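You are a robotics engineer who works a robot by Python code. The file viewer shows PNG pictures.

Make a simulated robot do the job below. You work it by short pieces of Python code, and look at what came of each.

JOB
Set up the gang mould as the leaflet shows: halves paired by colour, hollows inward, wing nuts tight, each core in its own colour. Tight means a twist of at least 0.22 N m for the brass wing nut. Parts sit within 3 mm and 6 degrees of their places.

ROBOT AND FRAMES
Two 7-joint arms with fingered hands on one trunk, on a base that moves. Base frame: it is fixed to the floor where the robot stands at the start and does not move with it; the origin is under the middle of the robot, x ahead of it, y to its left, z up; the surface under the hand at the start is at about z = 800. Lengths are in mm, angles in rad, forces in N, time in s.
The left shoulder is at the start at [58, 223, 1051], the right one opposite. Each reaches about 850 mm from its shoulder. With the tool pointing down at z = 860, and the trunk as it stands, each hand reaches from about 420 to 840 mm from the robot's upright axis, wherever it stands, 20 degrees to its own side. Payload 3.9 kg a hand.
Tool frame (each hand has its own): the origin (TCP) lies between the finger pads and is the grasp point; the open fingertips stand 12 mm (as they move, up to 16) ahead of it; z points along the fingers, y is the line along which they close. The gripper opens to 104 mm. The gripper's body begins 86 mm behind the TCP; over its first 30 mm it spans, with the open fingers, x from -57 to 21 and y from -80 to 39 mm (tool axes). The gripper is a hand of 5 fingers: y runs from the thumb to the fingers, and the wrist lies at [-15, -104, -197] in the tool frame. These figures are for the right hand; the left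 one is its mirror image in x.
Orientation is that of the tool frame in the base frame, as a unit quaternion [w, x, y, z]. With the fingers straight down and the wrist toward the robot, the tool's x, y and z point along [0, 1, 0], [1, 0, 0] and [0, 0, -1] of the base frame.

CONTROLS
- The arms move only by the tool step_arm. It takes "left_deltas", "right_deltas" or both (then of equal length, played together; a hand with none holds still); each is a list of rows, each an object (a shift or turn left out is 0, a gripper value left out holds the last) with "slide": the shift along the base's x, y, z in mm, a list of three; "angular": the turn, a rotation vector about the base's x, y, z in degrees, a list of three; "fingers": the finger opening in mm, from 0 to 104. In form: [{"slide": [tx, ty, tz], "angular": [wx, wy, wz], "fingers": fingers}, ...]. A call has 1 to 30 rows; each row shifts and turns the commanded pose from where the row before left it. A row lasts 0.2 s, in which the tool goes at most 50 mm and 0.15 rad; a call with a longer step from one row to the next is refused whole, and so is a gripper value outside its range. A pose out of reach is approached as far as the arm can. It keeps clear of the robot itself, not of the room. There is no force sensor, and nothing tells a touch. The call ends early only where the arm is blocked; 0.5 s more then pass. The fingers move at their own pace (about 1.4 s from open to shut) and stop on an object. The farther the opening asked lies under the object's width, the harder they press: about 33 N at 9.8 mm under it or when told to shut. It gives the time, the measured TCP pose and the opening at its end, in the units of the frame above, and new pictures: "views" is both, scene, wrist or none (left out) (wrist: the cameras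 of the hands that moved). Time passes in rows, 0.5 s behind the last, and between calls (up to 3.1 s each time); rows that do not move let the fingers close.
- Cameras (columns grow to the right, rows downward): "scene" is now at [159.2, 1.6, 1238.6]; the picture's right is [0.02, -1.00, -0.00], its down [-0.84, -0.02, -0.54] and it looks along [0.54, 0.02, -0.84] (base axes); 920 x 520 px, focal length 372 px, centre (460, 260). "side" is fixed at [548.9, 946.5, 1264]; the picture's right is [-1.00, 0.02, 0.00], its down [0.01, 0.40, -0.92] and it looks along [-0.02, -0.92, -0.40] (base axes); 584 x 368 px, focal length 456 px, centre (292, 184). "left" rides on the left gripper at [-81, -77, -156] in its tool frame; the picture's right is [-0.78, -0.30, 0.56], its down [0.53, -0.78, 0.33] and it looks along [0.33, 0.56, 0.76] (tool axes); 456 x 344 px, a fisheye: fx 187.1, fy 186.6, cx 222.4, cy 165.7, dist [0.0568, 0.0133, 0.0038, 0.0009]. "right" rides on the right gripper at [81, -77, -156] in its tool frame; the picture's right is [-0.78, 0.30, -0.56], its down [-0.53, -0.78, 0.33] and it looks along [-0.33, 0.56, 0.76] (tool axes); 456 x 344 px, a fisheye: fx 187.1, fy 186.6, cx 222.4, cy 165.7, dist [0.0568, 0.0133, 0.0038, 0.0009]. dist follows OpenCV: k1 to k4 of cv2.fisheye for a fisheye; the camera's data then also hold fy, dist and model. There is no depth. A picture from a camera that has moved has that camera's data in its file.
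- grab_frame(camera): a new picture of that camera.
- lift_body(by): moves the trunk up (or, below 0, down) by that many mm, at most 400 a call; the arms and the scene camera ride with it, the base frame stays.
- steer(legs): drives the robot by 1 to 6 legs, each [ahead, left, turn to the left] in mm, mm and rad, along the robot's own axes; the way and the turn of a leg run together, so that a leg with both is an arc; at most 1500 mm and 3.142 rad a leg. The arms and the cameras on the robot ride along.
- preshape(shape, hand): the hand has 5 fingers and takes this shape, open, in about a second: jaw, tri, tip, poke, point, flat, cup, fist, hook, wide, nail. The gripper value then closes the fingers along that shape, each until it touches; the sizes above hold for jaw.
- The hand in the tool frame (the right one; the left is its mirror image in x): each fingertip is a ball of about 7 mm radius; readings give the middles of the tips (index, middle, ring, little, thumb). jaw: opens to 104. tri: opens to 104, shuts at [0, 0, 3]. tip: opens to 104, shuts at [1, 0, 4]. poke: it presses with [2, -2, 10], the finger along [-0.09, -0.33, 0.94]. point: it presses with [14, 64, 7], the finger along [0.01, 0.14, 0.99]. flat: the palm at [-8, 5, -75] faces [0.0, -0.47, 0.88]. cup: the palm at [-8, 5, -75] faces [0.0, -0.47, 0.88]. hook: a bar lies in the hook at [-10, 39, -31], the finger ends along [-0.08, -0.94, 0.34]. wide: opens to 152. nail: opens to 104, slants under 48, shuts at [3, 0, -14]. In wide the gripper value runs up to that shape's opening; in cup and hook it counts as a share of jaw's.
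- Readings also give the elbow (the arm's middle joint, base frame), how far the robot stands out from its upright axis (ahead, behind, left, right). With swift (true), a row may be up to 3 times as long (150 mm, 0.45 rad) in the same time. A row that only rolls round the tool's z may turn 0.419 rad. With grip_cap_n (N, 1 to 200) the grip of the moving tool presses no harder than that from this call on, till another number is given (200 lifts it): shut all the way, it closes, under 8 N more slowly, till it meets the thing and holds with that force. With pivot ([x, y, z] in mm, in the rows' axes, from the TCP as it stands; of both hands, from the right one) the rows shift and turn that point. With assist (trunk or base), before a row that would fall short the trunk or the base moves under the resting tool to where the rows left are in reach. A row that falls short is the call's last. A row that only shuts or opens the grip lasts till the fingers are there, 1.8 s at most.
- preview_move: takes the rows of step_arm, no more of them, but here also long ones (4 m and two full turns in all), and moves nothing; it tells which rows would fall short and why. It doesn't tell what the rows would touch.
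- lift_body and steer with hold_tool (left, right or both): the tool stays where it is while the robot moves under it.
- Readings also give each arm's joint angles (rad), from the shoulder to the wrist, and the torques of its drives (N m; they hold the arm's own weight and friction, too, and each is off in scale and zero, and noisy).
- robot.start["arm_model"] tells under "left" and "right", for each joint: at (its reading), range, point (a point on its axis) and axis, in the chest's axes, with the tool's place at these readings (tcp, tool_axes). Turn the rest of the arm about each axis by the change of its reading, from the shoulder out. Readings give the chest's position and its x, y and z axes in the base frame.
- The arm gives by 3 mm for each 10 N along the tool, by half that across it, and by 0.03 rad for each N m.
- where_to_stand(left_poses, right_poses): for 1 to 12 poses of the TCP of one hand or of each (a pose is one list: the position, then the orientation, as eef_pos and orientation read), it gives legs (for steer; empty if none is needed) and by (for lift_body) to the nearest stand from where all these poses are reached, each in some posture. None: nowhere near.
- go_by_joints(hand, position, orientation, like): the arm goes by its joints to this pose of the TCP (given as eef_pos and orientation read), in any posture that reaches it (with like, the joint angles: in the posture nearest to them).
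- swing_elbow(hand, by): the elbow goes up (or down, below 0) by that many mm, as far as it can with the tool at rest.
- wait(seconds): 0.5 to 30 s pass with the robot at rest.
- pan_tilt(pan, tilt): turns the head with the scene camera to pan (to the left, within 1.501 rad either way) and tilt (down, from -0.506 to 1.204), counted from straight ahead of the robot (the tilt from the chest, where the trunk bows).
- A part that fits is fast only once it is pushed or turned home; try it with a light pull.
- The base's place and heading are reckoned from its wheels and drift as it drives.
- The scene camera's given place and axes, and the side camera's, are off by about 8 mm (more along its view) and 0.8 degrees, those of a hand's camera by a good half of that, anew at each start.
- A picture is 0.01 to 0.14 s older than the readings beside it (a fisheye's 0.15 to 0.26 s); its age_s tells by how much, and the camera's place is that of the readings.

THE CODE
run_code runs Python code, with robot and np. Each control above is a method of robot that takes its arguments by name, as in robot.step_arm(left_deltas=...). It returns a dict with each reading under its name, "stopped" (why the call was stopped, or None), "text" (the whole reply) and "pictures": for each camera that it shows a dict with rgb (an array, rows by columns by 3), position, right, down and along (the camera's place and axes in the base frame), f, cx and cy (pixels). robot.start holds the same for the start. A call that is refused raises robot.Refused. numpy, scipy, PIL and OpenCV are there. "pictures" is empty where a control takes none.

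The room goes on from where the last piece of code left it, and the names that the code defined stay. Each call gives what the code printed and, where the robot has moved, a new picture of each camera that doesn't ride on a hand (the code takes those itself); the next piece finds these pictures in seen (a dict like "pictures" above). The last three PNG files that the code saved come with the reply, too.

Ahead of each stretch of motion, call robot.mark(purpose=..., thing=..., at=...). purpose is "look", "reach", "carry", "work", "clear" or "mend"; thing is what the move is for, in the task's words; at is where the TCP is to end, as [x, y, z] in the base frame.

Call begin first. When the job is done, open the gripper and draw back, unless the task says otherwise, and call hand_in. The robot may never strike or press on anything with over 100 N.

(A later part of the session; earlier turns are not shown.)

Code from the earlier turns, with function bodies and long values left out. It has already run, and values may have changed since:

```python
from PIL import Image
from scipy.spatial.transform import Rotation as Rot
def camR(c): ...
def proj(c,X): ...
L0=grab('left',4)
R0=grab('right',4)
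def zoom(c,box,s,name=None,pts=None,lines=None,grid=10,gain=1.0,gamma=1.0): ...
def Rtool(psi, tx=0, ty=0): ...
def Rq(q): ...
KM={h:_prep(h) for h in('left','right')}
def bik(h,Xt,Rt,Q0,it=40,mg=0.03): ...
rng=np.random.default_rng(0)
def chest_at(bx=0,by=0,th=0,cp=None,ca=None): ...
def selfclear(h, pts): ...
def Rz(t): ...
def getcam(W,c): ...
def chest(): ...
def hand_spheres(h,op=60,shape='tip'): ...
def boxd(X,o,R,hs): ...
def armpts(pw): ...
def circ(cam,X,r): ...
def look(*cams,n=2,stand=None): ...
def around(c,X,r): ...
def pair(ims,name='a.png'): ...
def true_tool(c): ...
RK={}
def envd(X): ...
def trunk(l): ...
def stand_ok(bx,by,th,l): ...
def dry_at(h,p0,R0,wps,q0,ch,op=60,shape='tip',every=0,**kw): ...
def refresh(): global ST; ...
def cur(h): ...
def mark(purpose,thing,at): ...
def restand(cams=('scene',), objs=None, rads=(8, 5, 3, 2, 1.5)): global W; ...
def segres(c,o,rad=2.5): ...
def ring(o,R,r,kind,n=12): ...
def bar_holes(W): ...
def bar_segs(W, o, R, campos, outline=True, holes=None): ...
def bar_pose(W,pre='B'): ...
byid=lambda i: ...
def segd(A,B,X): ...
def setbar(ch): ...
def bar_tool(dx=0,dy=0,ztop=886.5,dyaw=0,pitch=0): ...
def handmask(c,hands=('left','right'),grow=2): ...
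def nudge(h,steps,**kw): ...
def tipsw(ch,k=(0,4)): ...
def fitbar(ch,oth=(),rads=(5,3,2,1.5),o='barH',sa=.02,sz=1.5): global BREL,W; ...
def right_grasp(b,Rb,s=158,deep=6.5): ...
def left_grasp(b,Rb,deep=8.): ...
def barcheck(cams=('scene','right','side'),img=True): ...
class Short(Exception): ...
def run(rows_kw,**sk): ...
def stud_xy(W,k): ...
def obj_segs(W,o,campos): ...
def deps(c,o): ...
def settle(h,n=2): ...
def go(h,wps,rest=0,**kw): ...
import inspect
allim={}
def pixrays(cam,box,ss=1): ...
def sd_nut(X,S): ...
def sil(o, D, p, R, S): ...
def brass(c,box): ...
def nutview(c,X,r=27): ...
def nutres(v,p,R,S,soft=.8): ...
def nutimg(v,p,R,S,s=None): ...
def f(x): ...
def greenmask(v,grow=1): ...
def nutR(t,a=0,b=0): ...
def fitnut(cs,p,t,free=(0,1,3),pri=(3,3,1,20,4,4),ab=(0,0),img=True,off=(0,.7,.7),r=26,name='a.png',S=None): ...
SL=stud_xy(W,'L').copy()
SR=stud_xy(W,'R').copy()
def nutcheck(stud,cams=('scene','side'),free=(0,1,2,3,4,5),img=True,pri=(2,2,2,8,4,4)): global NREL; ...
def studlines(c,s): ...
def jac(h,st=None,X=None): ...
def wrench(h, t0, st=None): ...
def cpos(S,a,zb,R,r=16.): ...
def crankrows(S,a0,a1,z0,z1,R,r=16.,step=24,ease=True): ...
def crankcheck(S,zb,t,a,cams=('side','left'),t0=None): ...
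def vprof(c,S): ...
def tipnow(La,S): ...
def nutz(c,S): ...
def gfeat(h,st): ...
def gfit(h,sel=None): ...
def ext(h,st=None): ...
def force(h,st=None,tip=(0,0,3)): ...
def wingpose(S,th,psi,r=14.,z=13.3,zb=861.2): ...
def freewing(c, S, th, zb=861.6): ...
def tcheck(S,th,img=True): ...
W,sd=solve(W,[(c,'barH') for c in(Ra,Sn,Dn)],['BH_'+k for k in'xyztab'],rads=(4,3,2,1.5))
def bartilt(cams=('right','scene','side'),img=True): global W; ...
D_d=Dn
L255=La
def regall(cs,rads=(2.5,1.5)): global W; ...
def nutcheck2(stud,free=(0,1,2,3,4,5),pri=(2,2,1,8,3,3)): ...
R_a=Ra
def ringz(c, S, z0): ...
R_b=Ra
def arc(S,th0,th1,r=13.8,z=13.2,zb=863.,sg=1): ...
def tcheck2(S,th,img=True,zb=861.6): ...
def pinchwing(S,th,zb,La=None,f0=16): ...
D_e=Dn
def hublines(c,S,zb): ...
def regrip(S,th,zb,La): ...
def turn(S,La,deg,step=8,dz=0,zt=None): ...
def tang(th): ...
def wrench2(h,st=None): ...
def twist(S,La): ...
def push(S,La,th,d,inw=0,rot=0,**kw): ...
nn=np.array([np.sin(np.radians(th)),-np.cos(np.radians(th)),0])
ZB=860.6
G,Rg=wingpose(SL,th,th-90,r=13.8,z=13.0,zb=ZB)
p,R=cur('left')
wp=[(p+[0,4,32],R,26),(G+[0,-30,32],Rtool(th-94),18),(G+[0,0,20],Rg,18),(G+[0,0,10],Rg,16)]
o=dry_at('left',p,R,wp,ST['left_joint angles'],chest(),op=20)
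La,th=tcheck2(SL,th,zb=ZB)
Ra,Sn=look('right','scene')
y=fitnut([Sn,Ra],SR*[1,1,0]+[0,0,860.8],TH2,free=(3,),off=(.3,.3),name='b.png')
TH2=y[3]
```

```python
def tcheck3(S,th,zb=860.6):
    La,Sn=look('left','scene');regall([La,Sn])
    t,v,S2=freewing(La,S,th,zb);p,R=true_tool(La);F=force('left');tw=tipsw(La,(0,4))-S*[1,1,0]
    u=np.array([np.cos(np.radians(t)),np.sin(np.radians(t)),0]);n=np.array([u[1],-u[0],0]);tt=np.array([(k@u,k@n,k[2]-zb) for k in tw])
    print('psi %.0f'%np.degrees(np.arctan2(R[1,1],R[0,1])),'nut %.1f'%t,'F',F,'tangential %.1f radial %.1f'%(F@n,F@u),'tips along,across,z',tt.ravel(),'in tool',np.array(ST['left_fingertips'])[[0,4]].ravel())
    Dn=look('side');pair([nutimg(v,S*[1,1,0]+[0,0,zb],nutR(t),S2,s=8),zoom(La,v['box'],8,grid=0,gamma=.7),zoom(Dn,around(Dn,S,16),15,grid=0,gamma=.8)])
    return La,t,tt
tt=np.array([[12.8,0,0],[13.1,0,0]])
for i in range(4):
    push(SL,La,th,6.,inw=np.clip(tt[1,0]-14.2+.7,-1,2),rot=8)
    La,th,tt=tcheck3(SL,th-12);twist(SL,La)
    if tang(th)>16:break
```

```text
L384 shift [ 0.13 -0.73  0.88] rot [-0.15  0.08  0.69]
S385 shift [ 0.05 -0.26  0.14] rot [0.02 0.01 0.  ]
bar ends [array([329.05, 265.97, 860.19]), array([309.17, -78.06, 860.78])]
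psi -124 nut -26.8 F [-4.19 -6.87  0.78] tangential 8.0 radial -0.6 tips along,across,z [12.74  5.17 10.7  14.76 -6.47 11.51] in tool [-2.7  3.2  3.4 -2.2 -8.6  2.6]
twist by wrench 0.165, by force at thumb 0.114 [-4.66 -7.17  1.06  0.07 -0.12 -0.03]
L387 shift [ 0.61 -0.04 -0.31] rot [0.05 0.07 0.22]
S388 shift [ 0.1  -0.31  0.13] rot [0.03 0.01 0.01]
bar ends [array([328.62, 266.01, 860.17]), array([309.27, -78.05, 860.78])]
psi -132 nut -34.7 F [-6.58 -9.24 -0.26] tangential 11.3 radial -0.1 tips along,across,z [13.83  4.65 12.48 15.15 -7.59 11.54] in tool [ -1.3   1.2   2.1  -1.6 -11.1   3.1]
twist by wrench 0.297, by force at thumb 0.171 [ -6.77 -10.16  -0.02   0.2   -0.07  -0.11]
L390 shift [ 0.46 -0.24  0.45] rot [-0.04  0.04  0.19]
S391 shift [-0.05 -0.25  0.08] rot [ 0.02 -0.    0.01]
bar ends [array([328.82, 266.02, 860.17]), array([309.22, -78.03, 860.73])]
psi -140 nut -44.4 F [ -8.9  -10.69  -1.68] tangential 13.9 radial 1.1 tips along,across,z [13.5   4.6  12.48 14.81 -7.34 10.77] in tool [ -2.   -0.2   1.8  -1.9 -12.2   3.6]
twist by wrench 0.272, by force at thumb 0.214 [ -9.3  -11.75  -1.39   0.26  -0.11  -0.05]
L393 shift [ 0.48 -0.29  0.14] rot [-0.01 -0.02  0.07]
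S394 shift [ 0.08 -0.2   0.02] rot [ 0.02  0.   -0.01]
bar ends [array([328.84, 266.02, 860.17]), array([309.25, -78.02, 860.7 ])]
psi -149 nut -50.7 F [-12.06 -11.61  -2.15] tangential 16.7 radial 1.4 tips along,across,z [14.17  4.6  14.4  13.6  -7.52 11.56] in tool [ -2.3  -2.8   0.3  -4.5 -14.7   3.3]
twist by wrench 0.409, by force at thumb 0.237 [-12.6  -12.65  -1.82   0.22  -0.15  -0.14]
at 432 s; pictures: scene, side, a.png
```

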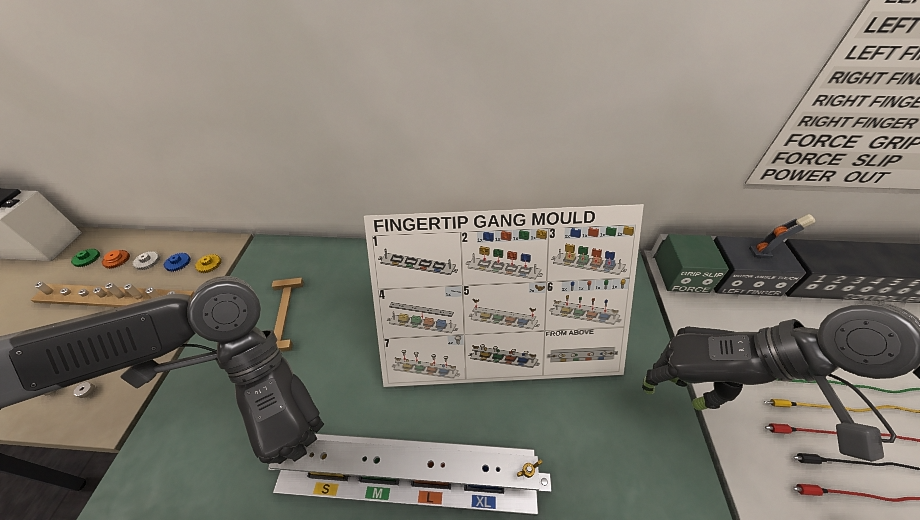

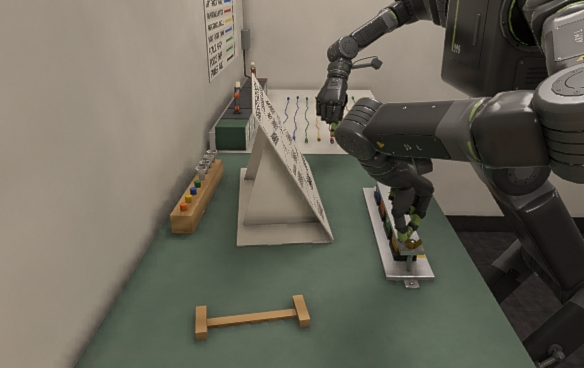

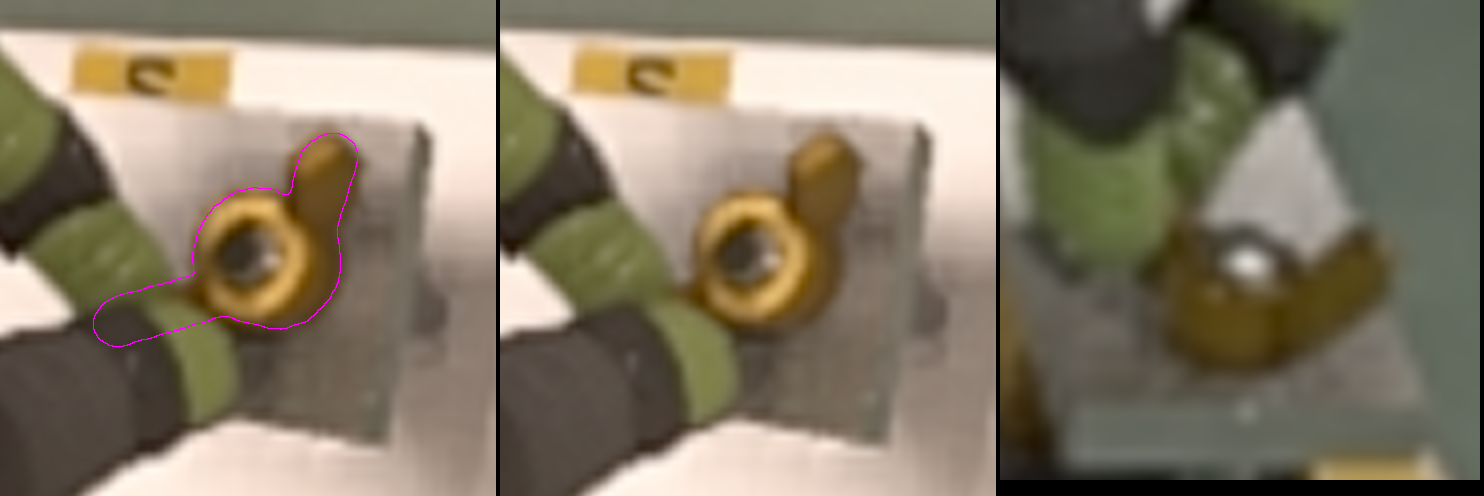

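```python
for i in range(4):
    push(SL,La,th,5.,inw=np.clip(tt[1,0]-14.6,-1,2),rot=2)
    La,th,tt=tcheck3(SL,th-4);twist(SL,La)
    if tang(th)*tt[1,0]>325:break
```

```text
L396 shift [ 0.49 -0.77  0.08] rot [-0.07 -0.03  0.02]
S397 shift [ 0.05 -0.19  0.04] rot [0.01 0.   0.  ]
bar ends [array([328.66, 266.03, 860.18]), array([309.32, -78.03, 860.68])]
psi -151 nut -50.4 F [-13.7  -16.11  -5.52] tangential 20.8 radial 3.7 tips along,across,z [14.53  5.82 16.32 15.21 -6.62 12.02] in tool [ -3.4  -5.4  -0.6  -4.9 -17.7   3.9]
twist by wrench 0.379, by force at thumb 0.341 [-14.66 -17.13  -5.04   0.24  -0.24  -0.05]
L399 shift [ 0.09 -0.86  0.87] rot [-0.11 -0.   -0.01]
S400 shift [-0.06 -0.16  0.09] rot [ 0.01 -0.    0.01]
bar ends [array([328.74, 266.01, 860.17]), array([309.38, -78.04, 860.65])]
psi -153 nut -53.5 F [-16.51 -15.62  -6.11] tangential 22.6 radial 2.7 tips along,across,z [14.9   6.49 18.59 14.86 -6.03 11.47] in tool [ -3.7  -7.7  -2.3  -5.7 -19.9   5.1]
twist by wrench 0.454, by force at thumb 0.352 [-17.45 -16.74  -5.64   0.25  -0.24  -0.08]
at 434 s; pictures: scene, side, a.png
```

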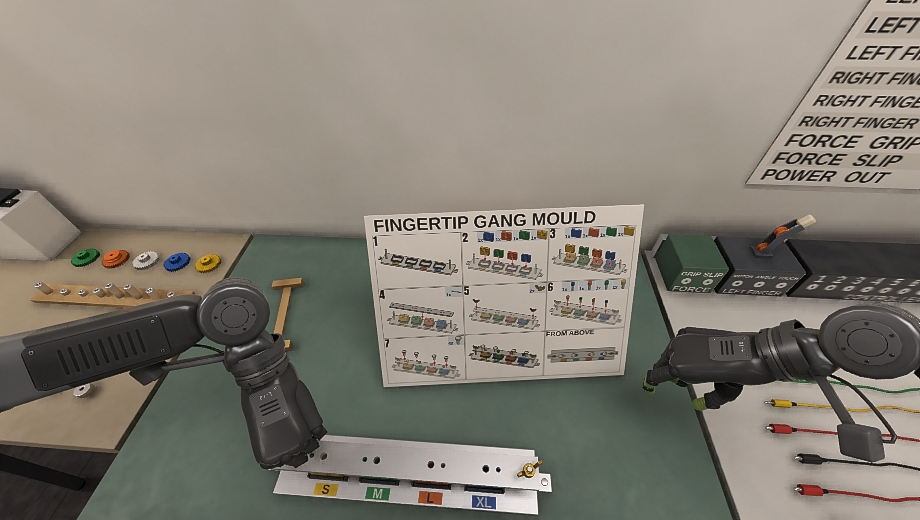

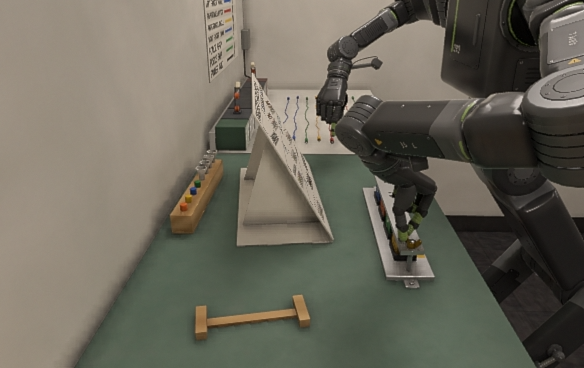

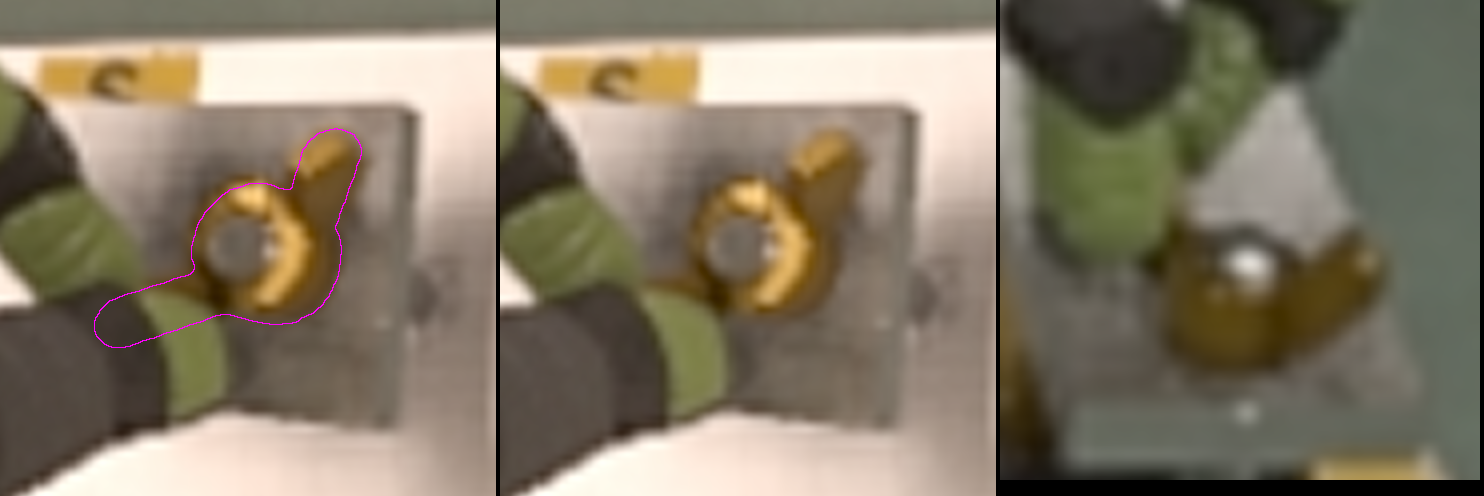

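```python
push(SL,La,th,4.,inw=.6,rot=0)
La,th,tt=tcheck3(SL,th-3);twist(SL,La)
```

```text
L402 shift [0.02 0.06 0.47] rot [-0.01 -0.04 -0.08]
S403 shift [ 0.07 -0.29  0.06] rot [0.02 0.01 0.01]
bar ends [array([328.83, 265.99, 860.2 ]), array([309.24, -78.05, 860.6 ])]
psi -153 nut -55.1 F [-18.65 -15.87  -8.5 ] tangential 24.4 radial 2.3 tips along,across,z [15.44  3.59 21.88 15.38 -6.02 11.69] in tool [ -5.3 -12.6  -4.9  -6.6 -21.9   5.5]
twist by wrench 0.454, by force at thumb 0.389 [-19.76 -17.    -7.99   0.28  -0.27  -0.01]
at 434 s; pictures: scene, side, a.png
```

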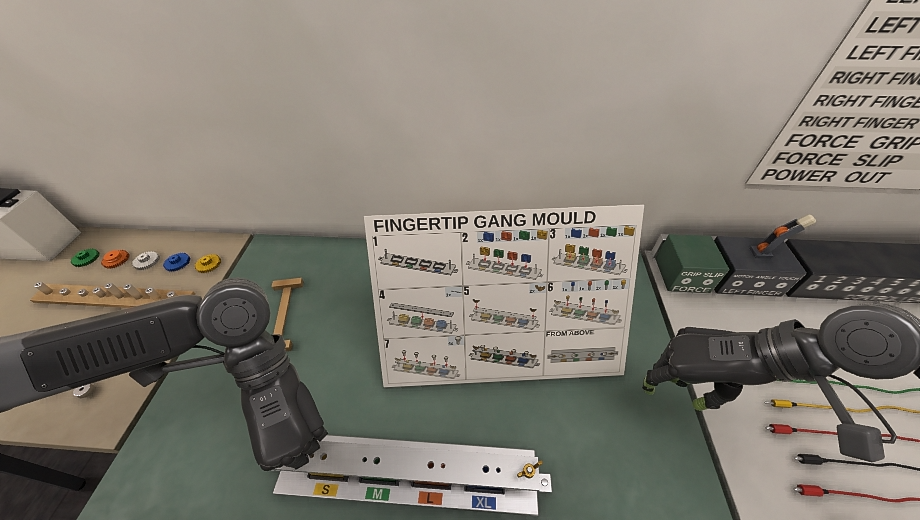

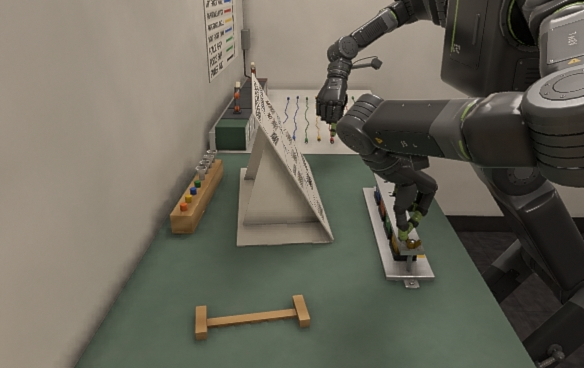

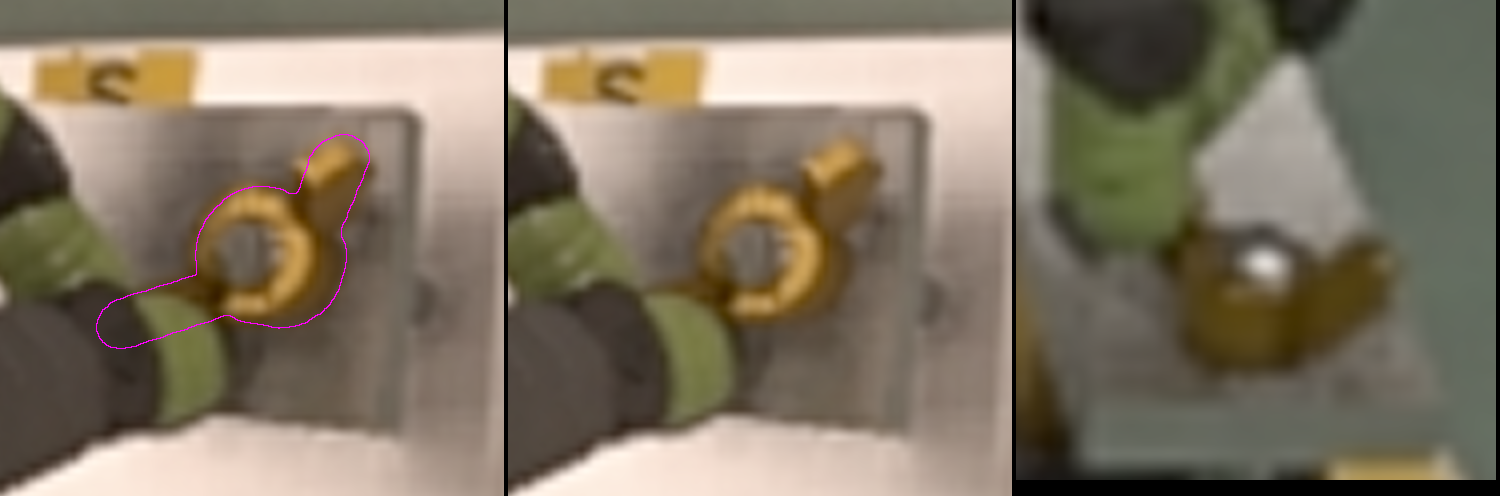

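```python
TH1=th;p,R=true_tool(La)
nn=np.array([np.sin(np.radians(th)),-np.cos(np.radians(th)),0])
mark('clear','wing nut',p-nn*16+[20,0,55])
run({'left_deltas':[{'slide':list(-nn*5),'fingers':14},{'slide':list(-nn*6),'fingers':26},{'slide':list(-nn*5+[0,0,4]),'fingers':26},{'slide':[1,0,12.]},{'slide':[5,1,17.]},{'slide':[9,2,15.]},{'slide':[5,2,7.]}]})
La,Sn,Ra,Dn=look('left','scene','right','side',n=4);regall([La,Sn,Ra,Dn])
y=fitnut([La,Dn],SL*[1,1,0]+[0,0,860.6],TH1,free=(3,),off=(.3,.3),name='b.png');TH1=y[3]
print(ST['stands out'],ST['trunk travel left (down, up)'],RK)
cam=getcam(W,L255);L_=[]
for k,v in RK.items():
    v=np.array(v,float)
Image.fromarray(zoom(L255,(220,0,400,180),6,grid=10,gamma=.8)).save('a.png')
L256=[v for k,v in allim.items() if k>'L255' and k<'L259' and k[0]=='L'];print([c['id'] for c in L256])
Image.fromarray(zoom(L256[0],(220,0,400,180),6,grid=10,gamma=.8)).save('c.png')
```

```text
L405 shift [ 0.99 -0.75  0.07] rot [-0.08 -0.09  0.01]
S406 shift [-0.06 -0.48  0.11] rot [0.04 0.   0.02]
R407 shift [-0.04 -0.98  0.69] rot [-0.14  0.06  0.08]
bar ends [array([328.57, 265.93, 860.52]), array([309.39, -78.14, 860.73])]
nut [328.88 265.94 860.6 ] turn,tilts [-57.71   0.     0.  ] sd [0.88] cost 237
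[403.0, 339.0, 582.0, 617.0] [-345.0, 46.0] {'or': array([755.61,  85.57, 859.76]), 'yel': array([752.72,  46.1 , 860.69]), 'blu': array([749.73,   5.5 , 860.97]), 'grn': array([746.98, -34.78, 860.41]), 'f0': array([743.66, -77.67, 877.17]), 'f1': array([ 740.76, -117.78,  877.33]), 'f2': array([ 737.64, -157.97,  877.32]), 'f3': array([ 734.62, -198.15,  876.66]), 'cFL': array([735.79, 110.72, 846.15]), 'cBL': array([780.18, 109.14, 846.69]), 'nut2': array([734.53, 168.7 , 812.88])}
['L258']
at 436 s; pictures: scene, side, b.png, a.png, c.png
```

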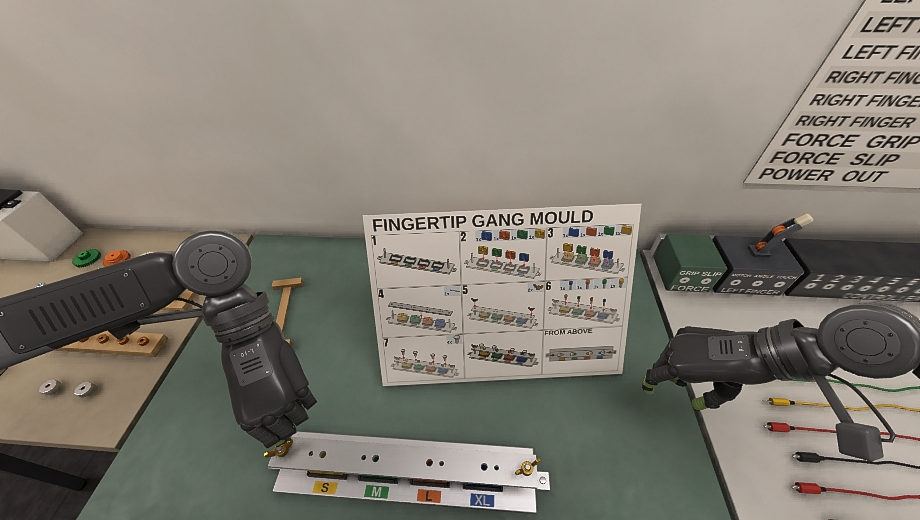

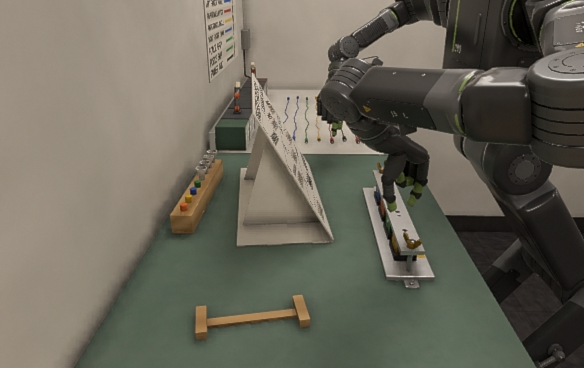

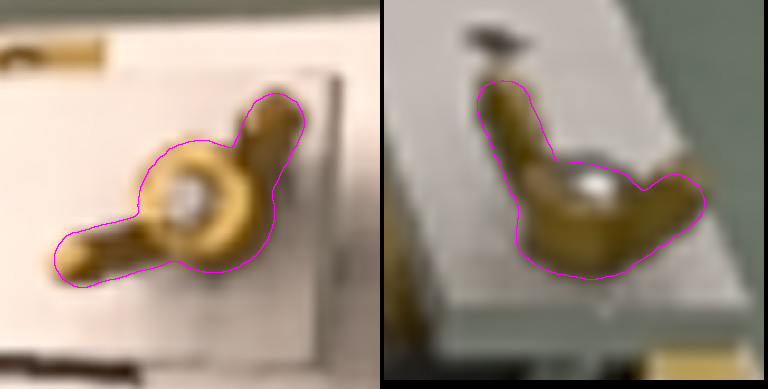

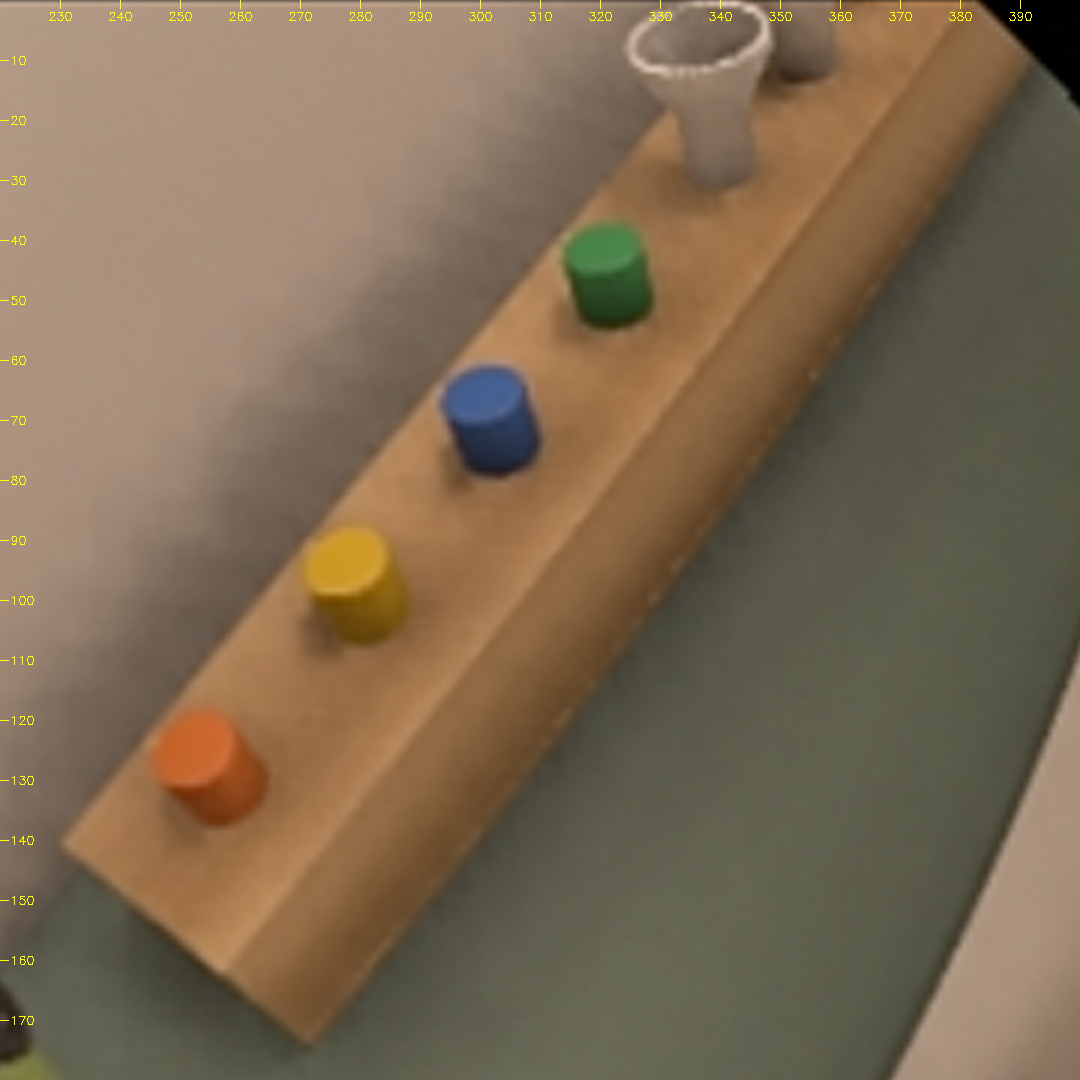

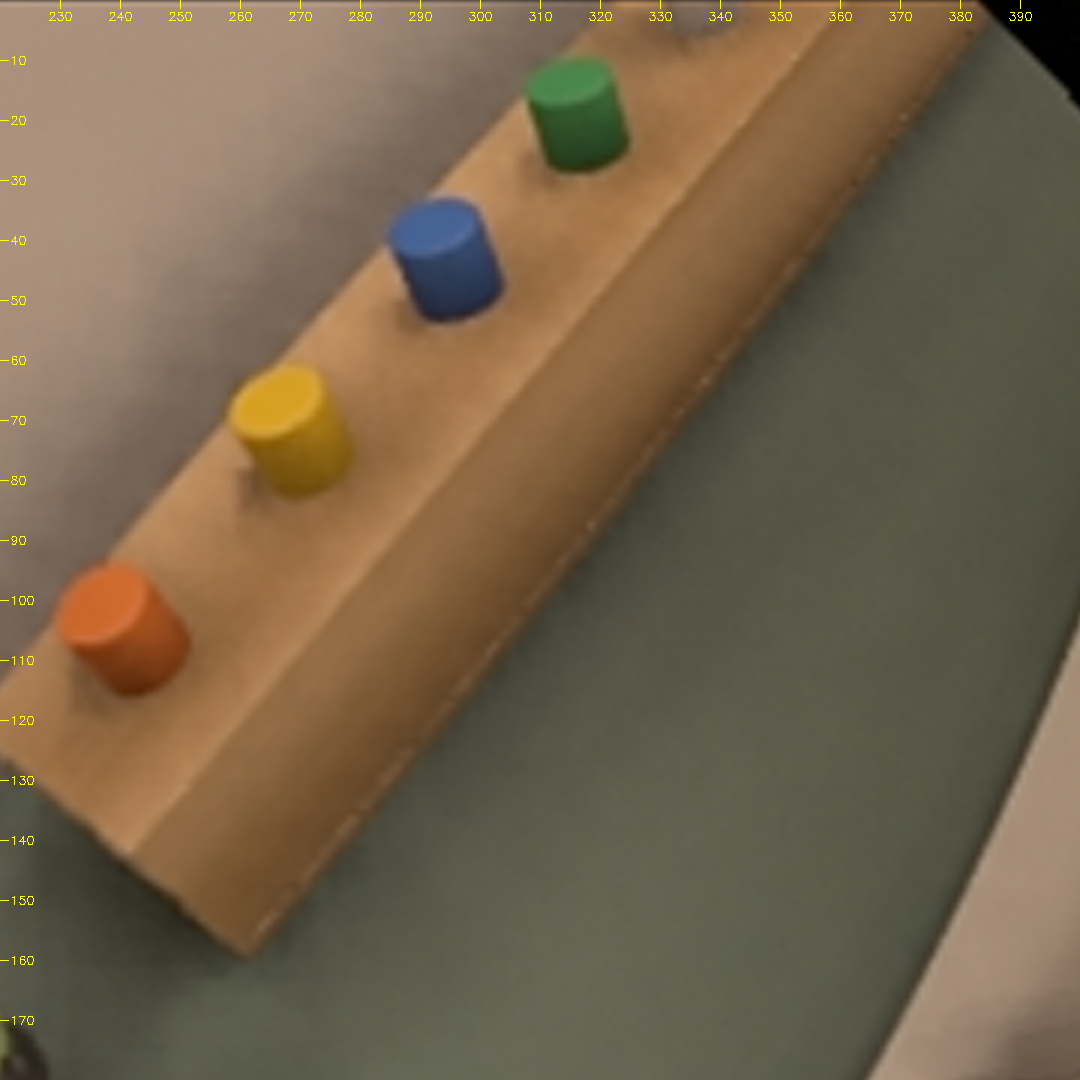

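```python
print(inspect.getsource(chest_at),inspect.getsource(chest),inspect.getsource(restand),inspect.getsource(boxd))
def Rtools(ps,tx,ty):
    return (Rot.from_euler('z',ps[:,None],degrees=True)*Rot.from_matrix(Rtool(0))*Rot.from_euler('YX',np.c_[ty,tx],degrees=True)).as_matrix()
def evalposes(h,X,ps,tx,ty,ch,Q0,op=22,mg=.12,it=20):
    cp,ca=ch;Rw=Rtools(ps,tx,ty);Xw=np.array(X,float)-Rw@np.array([0,0,2.5])
    C,r=hand_spheres(h,op);HC=np.einsum('nij,kj->nki',Rw,C)+Xw[:,None];e=envd(HC)
    dh=np.minimum(np.minimum((e['leaf']-r).min(1),(e['gusset']-r).min(1)),(e['wall']-r).min(1)+8)
    Q,err,pts=bik(h,(Xw-cp)@ca,ca.T@Rw,Q0,it=it,mg=mg);pw=pts@ca.T+cp;A,ra=armpts(pw);e=envd(A);da=np.min([(v-ra).min(1) for v in e.values()],0)
    ok=(err<.7)&(selfclear(h,pts)>15)&(Q[:,3]>.4)
    return np.where(ok,np.minimum(da,dh),-200-err),Q,pw,dh,da
def optgrasp(h,X,ch,psr,tyr=(-35,35),txm=5,N=500,gens=5,lift=35,verbose=False):
    m=KM[h];ps=rng.uniform(*psr,N);ty=rng.uniform(*tyr,N);tx=rng.uniform(-txm,txm,N)
    Q0=np.clip(np.array([1.5,.6,-2.2,.9,.3,.5,.8])+rng.normal(size=(N,7))*[.3,.3,.4,.2,1.,.6,.8],m['lo']+.15,m['hi']-.15)
    for g in range(gens):
        sc,Q,pw,dh,da=evalposes(h,X,ps,tx,ty,ch,Q0);sc2=evalposes(h,X+[0,0,lift],ps,tx,ty,ch,Q,it=8)[0];s=np.minimum(sc,sc2)-.1*np.abs(ty)-.5*np.abs(tx)
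        o=np.argsort(-s)[:N//10];b=o[0];best=(min(sc[b],sc2[b]),ps[b],tx[b],ty[b],Q[b],pw[b],dh[b],da[b])
        k=np.r_[b,rng.choice(o,N-1)];z=np.r_[0,np.ones(N-1)]*.7**g
        ps=np.clip(ps[k]+z*rng.normal(size=N)*10,*psr);ty=np.clip(ty[k]+z*rng.normal(size=N)*6,*tyr);tx=np.clip(tx[k]+z*rng.normal(size=N)*2,-txm,txm);Q0=np.clip(Q[k]+z[:,None]*rng.normal(size=(N,7))*.2,m['lo']+.15,m['hi']-.15)
    return best
import time;t_=time.time()
for S_ in[(111,0,0,216),(125,60,-15,216),(105,60,-22,216),(85,60,-30,216),(60,0,-42,216),(60,60,-42,216),(65,130,-42,216),(70,200,-42,216),(40,100,-55,216)]:
    ch=chest_at(S_[0],S_[1],S_[2],*trunk(S_[3]));print(S_,stand_ok(*S_))
    for k in('grn','or'):
        b=optgrasp('left',RK[k]*[1,1,0]+[0,0,855],ch,(-130,20));print('   ',k,'clear %.0f psi %.0f tx %.0f ty %.0f'%b[:4],b[4],'elb',b[5][3].round(),'wr',b[5][5].round(),'hand %.0f arm %.0f'%b[6:])
print(time.time()-t_)
```

```text
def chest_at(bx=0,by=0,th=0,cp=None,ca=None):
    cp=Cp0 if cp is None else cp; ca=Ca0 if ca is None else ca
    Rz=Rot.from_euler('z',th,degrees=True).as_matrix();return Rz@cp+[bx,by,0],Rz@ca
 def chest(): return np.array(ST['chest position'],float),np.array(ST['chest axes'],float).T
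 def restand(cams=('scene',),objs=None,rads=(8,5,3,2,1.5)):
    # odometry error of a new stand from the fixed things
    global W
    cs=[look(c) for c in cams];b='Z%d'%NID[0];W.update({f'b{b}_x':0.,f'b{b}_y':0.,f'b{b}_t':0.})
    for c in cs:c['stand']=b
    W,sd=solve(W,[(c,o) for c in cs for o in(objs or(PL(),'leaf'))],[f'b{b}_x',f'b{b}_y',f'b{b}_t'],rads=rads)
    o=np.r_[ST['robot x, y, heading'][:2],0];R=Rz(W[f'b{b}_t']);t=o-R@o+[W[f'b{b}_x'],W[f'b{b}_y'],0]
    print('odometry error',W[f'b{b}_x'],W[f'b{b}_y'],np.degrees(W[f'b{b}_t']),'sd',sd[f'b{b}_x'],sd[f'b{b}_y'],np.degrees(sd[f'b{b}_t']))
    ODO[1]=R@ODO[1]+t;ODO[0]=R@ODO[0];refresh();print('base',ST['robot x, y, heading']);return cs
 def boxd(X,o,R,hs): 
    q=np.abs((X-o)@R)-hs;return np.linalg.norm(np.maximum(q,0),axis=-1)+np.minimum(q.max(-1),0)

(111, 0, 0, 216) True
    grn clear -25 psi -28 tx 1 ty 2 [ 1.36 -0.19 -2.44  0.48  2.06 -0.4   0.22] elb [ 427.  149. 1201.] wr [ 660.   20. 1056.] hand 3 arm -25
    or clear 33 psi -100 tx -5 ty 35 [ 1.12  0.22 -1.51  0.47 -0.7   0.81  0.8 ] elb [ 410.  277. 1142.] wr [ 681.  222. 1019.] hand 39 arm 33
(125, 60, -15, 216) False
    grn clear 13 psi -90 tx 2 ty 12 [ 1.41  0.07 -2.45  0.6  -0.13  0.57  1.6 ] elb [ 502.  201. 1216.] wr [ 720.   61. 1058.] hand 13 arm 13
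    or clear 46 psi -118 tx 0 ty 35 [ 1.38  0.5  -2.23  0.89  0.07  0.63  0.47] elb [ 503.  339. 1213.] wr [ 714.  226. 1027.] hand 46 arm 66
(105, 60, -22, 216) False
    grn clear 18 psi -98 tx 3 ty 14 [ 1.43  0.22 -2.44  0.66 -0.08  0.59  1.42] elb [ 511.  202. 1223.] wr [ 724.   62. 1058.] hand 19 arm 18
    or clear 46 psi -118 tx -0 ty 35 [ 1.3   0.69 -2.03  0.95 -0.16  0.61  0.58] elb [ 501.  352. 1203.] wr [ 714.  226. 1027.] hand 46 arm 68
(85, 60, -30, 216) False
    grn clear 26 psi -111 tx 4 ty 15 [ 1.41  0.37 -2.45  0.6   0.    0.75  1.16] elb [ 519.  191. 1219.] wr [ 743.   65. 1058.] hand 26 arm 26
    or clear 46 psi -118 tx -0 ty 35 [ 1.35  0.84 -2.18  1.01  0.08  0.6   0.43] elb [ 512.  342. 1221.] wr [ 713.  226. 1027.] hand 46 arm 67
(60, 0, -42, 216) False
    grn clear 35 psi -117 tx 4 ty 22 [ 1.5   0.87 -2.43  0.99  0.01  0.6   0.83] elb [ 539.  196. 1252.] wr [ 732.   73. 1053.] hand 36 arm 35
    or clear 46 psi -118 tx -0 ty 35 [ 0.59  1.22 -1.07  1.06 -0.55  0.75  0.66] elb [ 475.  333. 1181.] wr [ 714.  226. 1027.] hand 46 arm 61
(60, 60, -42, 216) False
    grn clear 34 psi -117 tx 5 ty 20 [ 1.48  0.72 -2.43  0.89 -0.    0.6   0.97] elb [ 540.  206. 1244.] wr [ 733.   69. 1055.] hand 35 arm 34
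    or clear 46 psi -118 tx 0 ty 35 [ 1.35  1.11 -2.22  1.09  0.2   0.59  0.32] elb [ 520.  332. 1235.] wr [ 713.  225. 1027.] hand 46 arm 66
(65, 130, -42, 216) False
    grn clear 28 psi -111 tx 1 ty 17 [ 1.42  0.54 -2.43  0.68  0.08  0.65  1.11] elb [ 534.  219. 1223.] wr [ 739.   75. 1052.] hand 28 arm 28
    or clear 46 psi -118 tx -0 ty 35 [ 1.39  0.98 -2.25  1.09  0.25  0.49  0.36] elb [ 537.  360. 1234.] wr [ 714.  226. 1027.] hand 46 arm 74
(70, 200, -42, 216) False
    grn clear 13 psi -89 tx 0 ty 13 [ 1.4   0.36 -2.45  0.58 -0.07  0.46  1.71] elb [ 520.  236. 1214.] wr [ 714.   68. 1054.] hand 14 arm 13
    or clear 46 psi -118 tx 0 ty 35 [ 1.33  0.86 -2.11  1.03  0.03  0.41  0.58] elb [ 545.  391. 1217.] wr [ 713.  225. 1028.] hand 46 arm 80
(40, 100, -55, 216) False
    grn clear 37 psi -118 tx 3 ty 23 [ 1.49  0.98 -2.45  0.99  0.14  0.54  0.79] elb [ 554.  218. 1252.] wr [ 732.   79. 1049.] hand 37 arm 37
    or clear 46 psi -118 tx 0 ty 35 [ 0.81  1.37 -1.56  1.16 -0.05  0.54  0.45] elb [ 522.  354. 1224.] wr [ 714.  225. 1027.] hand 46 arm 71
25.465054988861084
at 436 s; pictures: none, as the robot has not moved
```

```python
rows_=[]
for k,c in allim.items():
    if c['name'] in('left','right'):
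        cam=getcam(W,c);X=np.array([200,0,380.]);d=X-cam['position'];u=proj(cam,X)[0]
        if cam['position'][0]<260: rows_.append((k,cam['position'].round(),u.round(),c['st']['robot x, y, heading'] if 'st' in c else None))
for r_ in rows_:print(r_)
pair([zoom(L0,(0,0,456,344),1.6,grid=0,gamma=.6),zoom(R0,(0,0,456,344),1.6,grid=0,gamma=.6)],'a.png')
Image.fromarray(zoom(Dn,(400,60,584,368),3.4,grid=20,gamma=.5)).save('b.png')
print(robot.start['stands out'])
```

```text
('R2', array([ 141., -249., 1028.]), array([145., 170.]), [0.6, 1.9, 0.001])
('R11', array([ 157., -189.,  992.]), array([137., 181.]), [0.6, 1.9, 0.001])
('R22', array([ 205., -240., 1039.]), array([ 84., 237.]), [0.6, 1.9, 0.001])
('R24', array([ 203., -241., 1009.]), array([ 80., 233.]), [0.6, 1.9, 0.001])
('L186', array([ 227.,  305., 1040.]), array([329., 147.]), [np.float64(109.8562295629595), np.float64(0.03922147905497714), np.float64(0.0028622390411136797)])
[630.0, 424.0, 468.0, 552.0]
at 436 s; pictures: a.png, b.png
```

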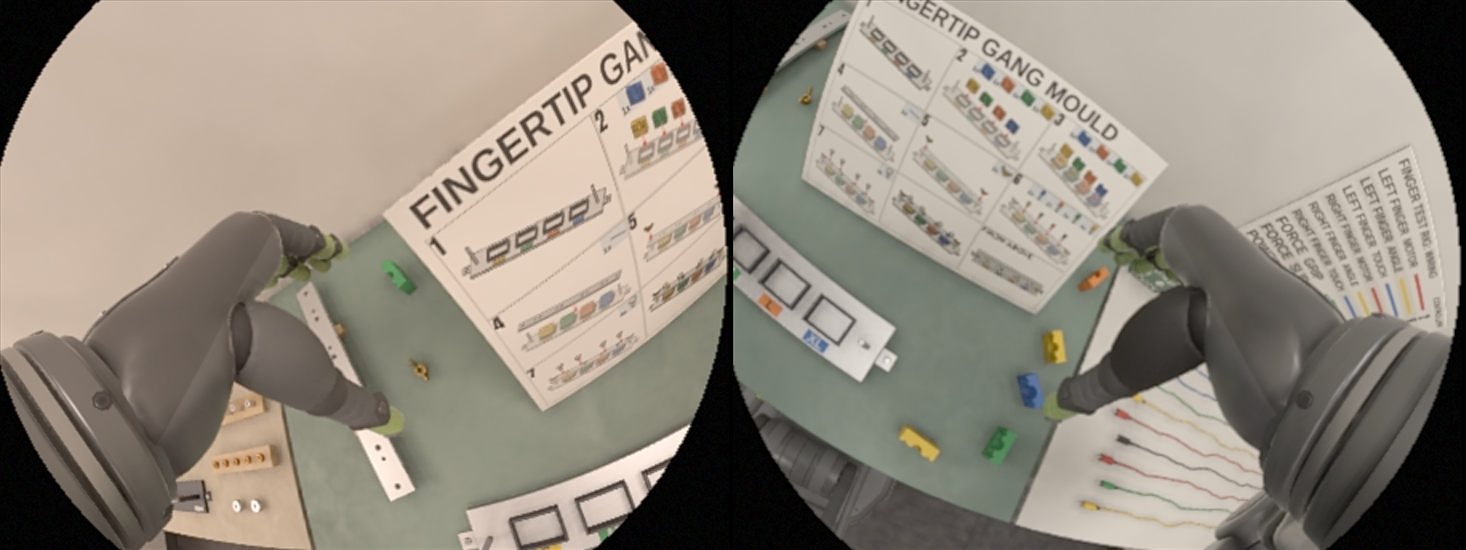

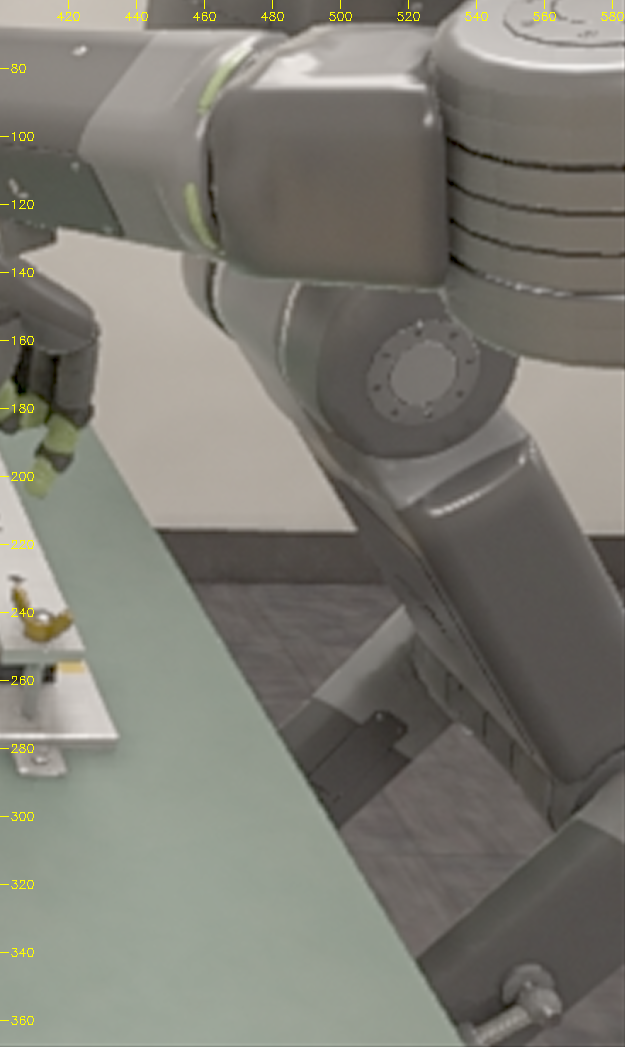

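```python
def bxmax(by,th,mg=25):
    R=Rz(np.radians(th));return min(216+((R@p)[1]+by)*.055-mg-(R@p)[0] for p in([55,175,0],[55,-175,0]))
for th_ in(-25,-35,-45,-55,-70):
    for by in(-30,40,110):
        S_=(bxmax(by,th_),by,th_,216);ch=chest_at(S_[0],S_[1],S_[2],*trunk(S_[3]))
        b=optgrasp('left',RK['grn']*[1,1,0]+[0,0,855],ch,(-140,20),N=300);print(np.round(S_),'clear %.0f psi %.0f tx %.0f ty %.0f'%b[:4],b[4],'elb',b[5][3].round(),'wr',b[5][5].round(),'hand %.0f arm %.0f'%b[6:])
pair([zoom(allim[k],(0,60,260,344),2.4,grid=20,gamma=.5) for k in('R2','R22')],'a.png')
```

```text
[ 73. -30. -25. 216.] clear 19 psi -99 tx 4 ty 14 [ 1.44  0.45 -2.44  0.68 -0.05  0.69  1.26] elb [ 497.  162. 1228.] wr [ 727.   59. 1060.] hand 19 arm 19
[ 77.  40. -25. 216.] clear 13 psi -92 tx 5 ty 12 [ 1.41  0.28 -2.44  0.58 -0.12  0.63  1.55] elb [ 493.  179. 1218.] wr [ 721.   53. 1061.] hand 14 arm 13
[ 81. 110. -25. 216.] clear 1 psi -54 tx 2 ty 0 [ 1.38  0.13 -2.44  0.49 -0.44  0.45  2.57] elb [ 482.  202. 1205.] wr [ 700.   52. 1058.] hand 1 arm 1
[ 50. -30. -35. 216.] clear 25 psi -110 tx 4 ty 15 [ 1.42  0.65 -2.43  0.67  0.01  0.82  1.03] elb [ 507.  152. 1228.] wr [ 743.   62. 1059.] hand 26 arm 25
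[ 54.  40. -35. 216.] clear 22 psi -104 tx 5 ty 15 [ 1.43  0.52 -2.45  0.66 -0.03  0.68  1.24] elb [ 509.  179. 1227.] wr [ 731.   59. 1060.] hand 23 arm 22
[ 58. 110. -35. 216.] clear 11 psi -86 tx 1 ty 11 [ 1.41  0.39 -2.45  0.61 -0.03  0.51  1.63] elb [ 503.  208. 1218.] wr [ 715.   65. 1055.] hand 12 arm 11
[ 31. -30. -45. 216.] clear 31 psi -114 tx 5 ty 18 [ 1.47  0.93 -2.44  0.87  0.02  0.71  0.88] elb [ 518.  160. 1247.] wr [ 735.   65. 1057.] hand 31 arm 31
[ 35.  40. -45. 216.] clear 30 psi -113 tx 5 ty 18 [ 1.46  0.78 -2.45  0.8   0.03  0.67  1.  ] elb [ 523.  182. 1240.] wr [ 735.   65. 1058.] hand 30 arm 30
[ 39. 110. -45. 216.] clear 24 psi -107 tx 5 ty 15 [ 1.42  0.6  -2.44  0.64  0.    0.66  1.26] elb [ 518.  195. 1225.] wr [ 733.   61. 1059.] hand 24 arm 24
[ 17. -30. -55. 216.] clear 32 psi -116 tx 4 ty 20 [ 1.46  1.2  -2.42  0.95  0.06  0.72  0.73] elb [ 524.  160. 1252.] wr [ 736.   73. 1053.] hand 34 arm 32
[ 21.  40. -55. 216.] clear 34 psi -116 tx 3 ty 21 [ 1.47  1.06 -2.45  0.93  0.11  0.66  0.8 ] elb [ 534.  186. 1250.] wr [ 735.   74. 1053.] hand 34 arm 34
[ 25. 110. -55. 216.] clear 33 psi -118 tx 5 ty 20 [ 1.45  0.9  -2.43  0.83  0.06  0.64  0.94] elb [ 536.  202. 1241.] wr [ 735.   69. 1055.] hand 34 arm 33
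[  7. -30. -70. 216.] clear 37 psi -118 tx 5 ty 22 [ 1.2   1.58 -2.19  1.07  0.09  0.7   0.59] elb [ 529.  145. 1266.] wr [ 732.   72. 1054.] hand 37 arm 37
[ 10.  40. -70. 216.] clear 35 psi -117 tx 0 ty 24 [ 1.44  1.47 -2.44  1.06  0.26  0.67  0.53] elb [ 543.  180. 1261.] wr [ 734.   88. 1044.] hand 36 arm 35
[ 14. 110. -70. 216.] clear 36 psi -116 tx 0 ty 24 [ 1.45  1.34 -2.43  1.04  0.28  0.59  0.61] elb [ 552.  208. 1256.] wr [ 732.   89. 1044.] hand 37 arm 36
at 436 s; pictures: a.png
```

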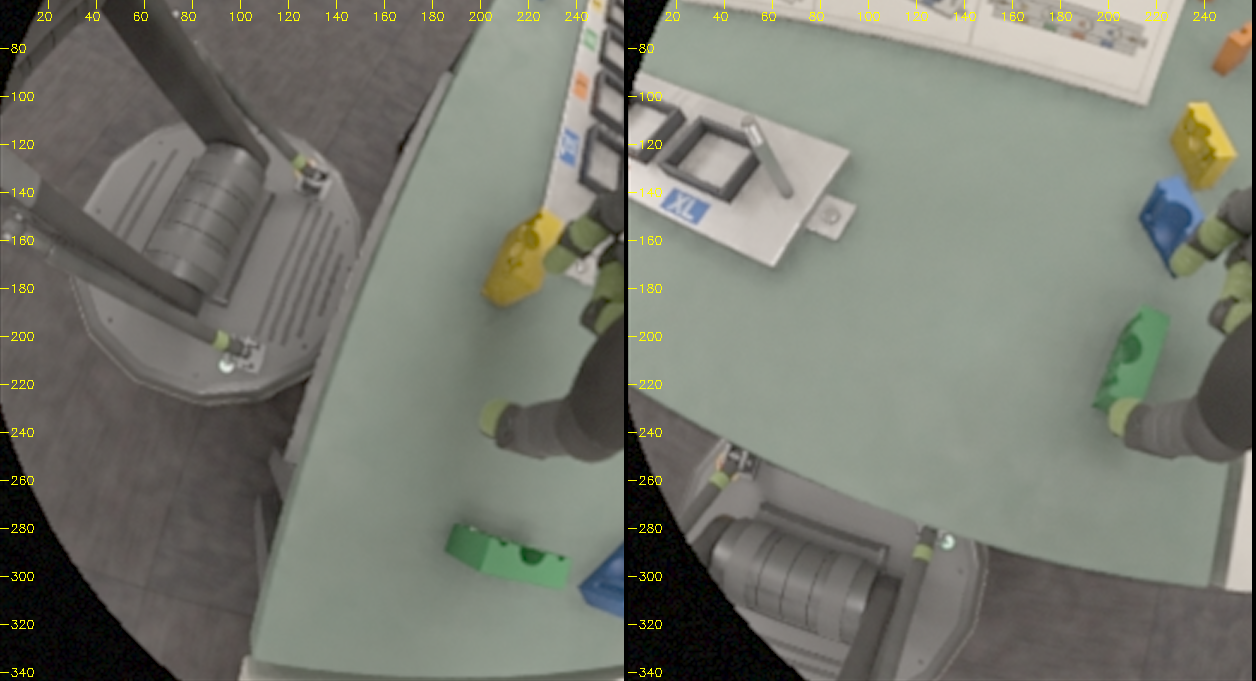

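```python
def handov(c,r=60,s=None,h='left',SP=None):
    st=c['st'];R=Rq(st[h+'_orientation']);p=np.array(st[h+'_eef_pos']);cam=getcam(W,c)
    C,rr=hand_spheres(h,st[h+'_width'],'tip') if SP is None else SP(h,st[h+'_width']);k=np.abs(C[:,2])<70
    L=[circ(cam,p+R@a,b) for a,b in zip(C[k],rr[k])];X=p+R@[0,10,-30];u=proj(cam,X)[0];f=np.linalg.norm(proj(cam,X+camR(cam)[:,0])[0]-u);q=r*f
    return zoom(c,(u[0]-q,u[1]-q,u[0]+q,u[1]+q),380/2/q,grid=0,gamma=.5,lines=L)
pair([handov(c) for c in(Dn,D_d,D_e,R_a)],'a.png')
pair([handov(c,h='right') for c in(Sn,Dn)]+[handov(Sn),handov(R_b)],'b.png')
```

```text
at 436 s; pictures: a.png, b.png
```

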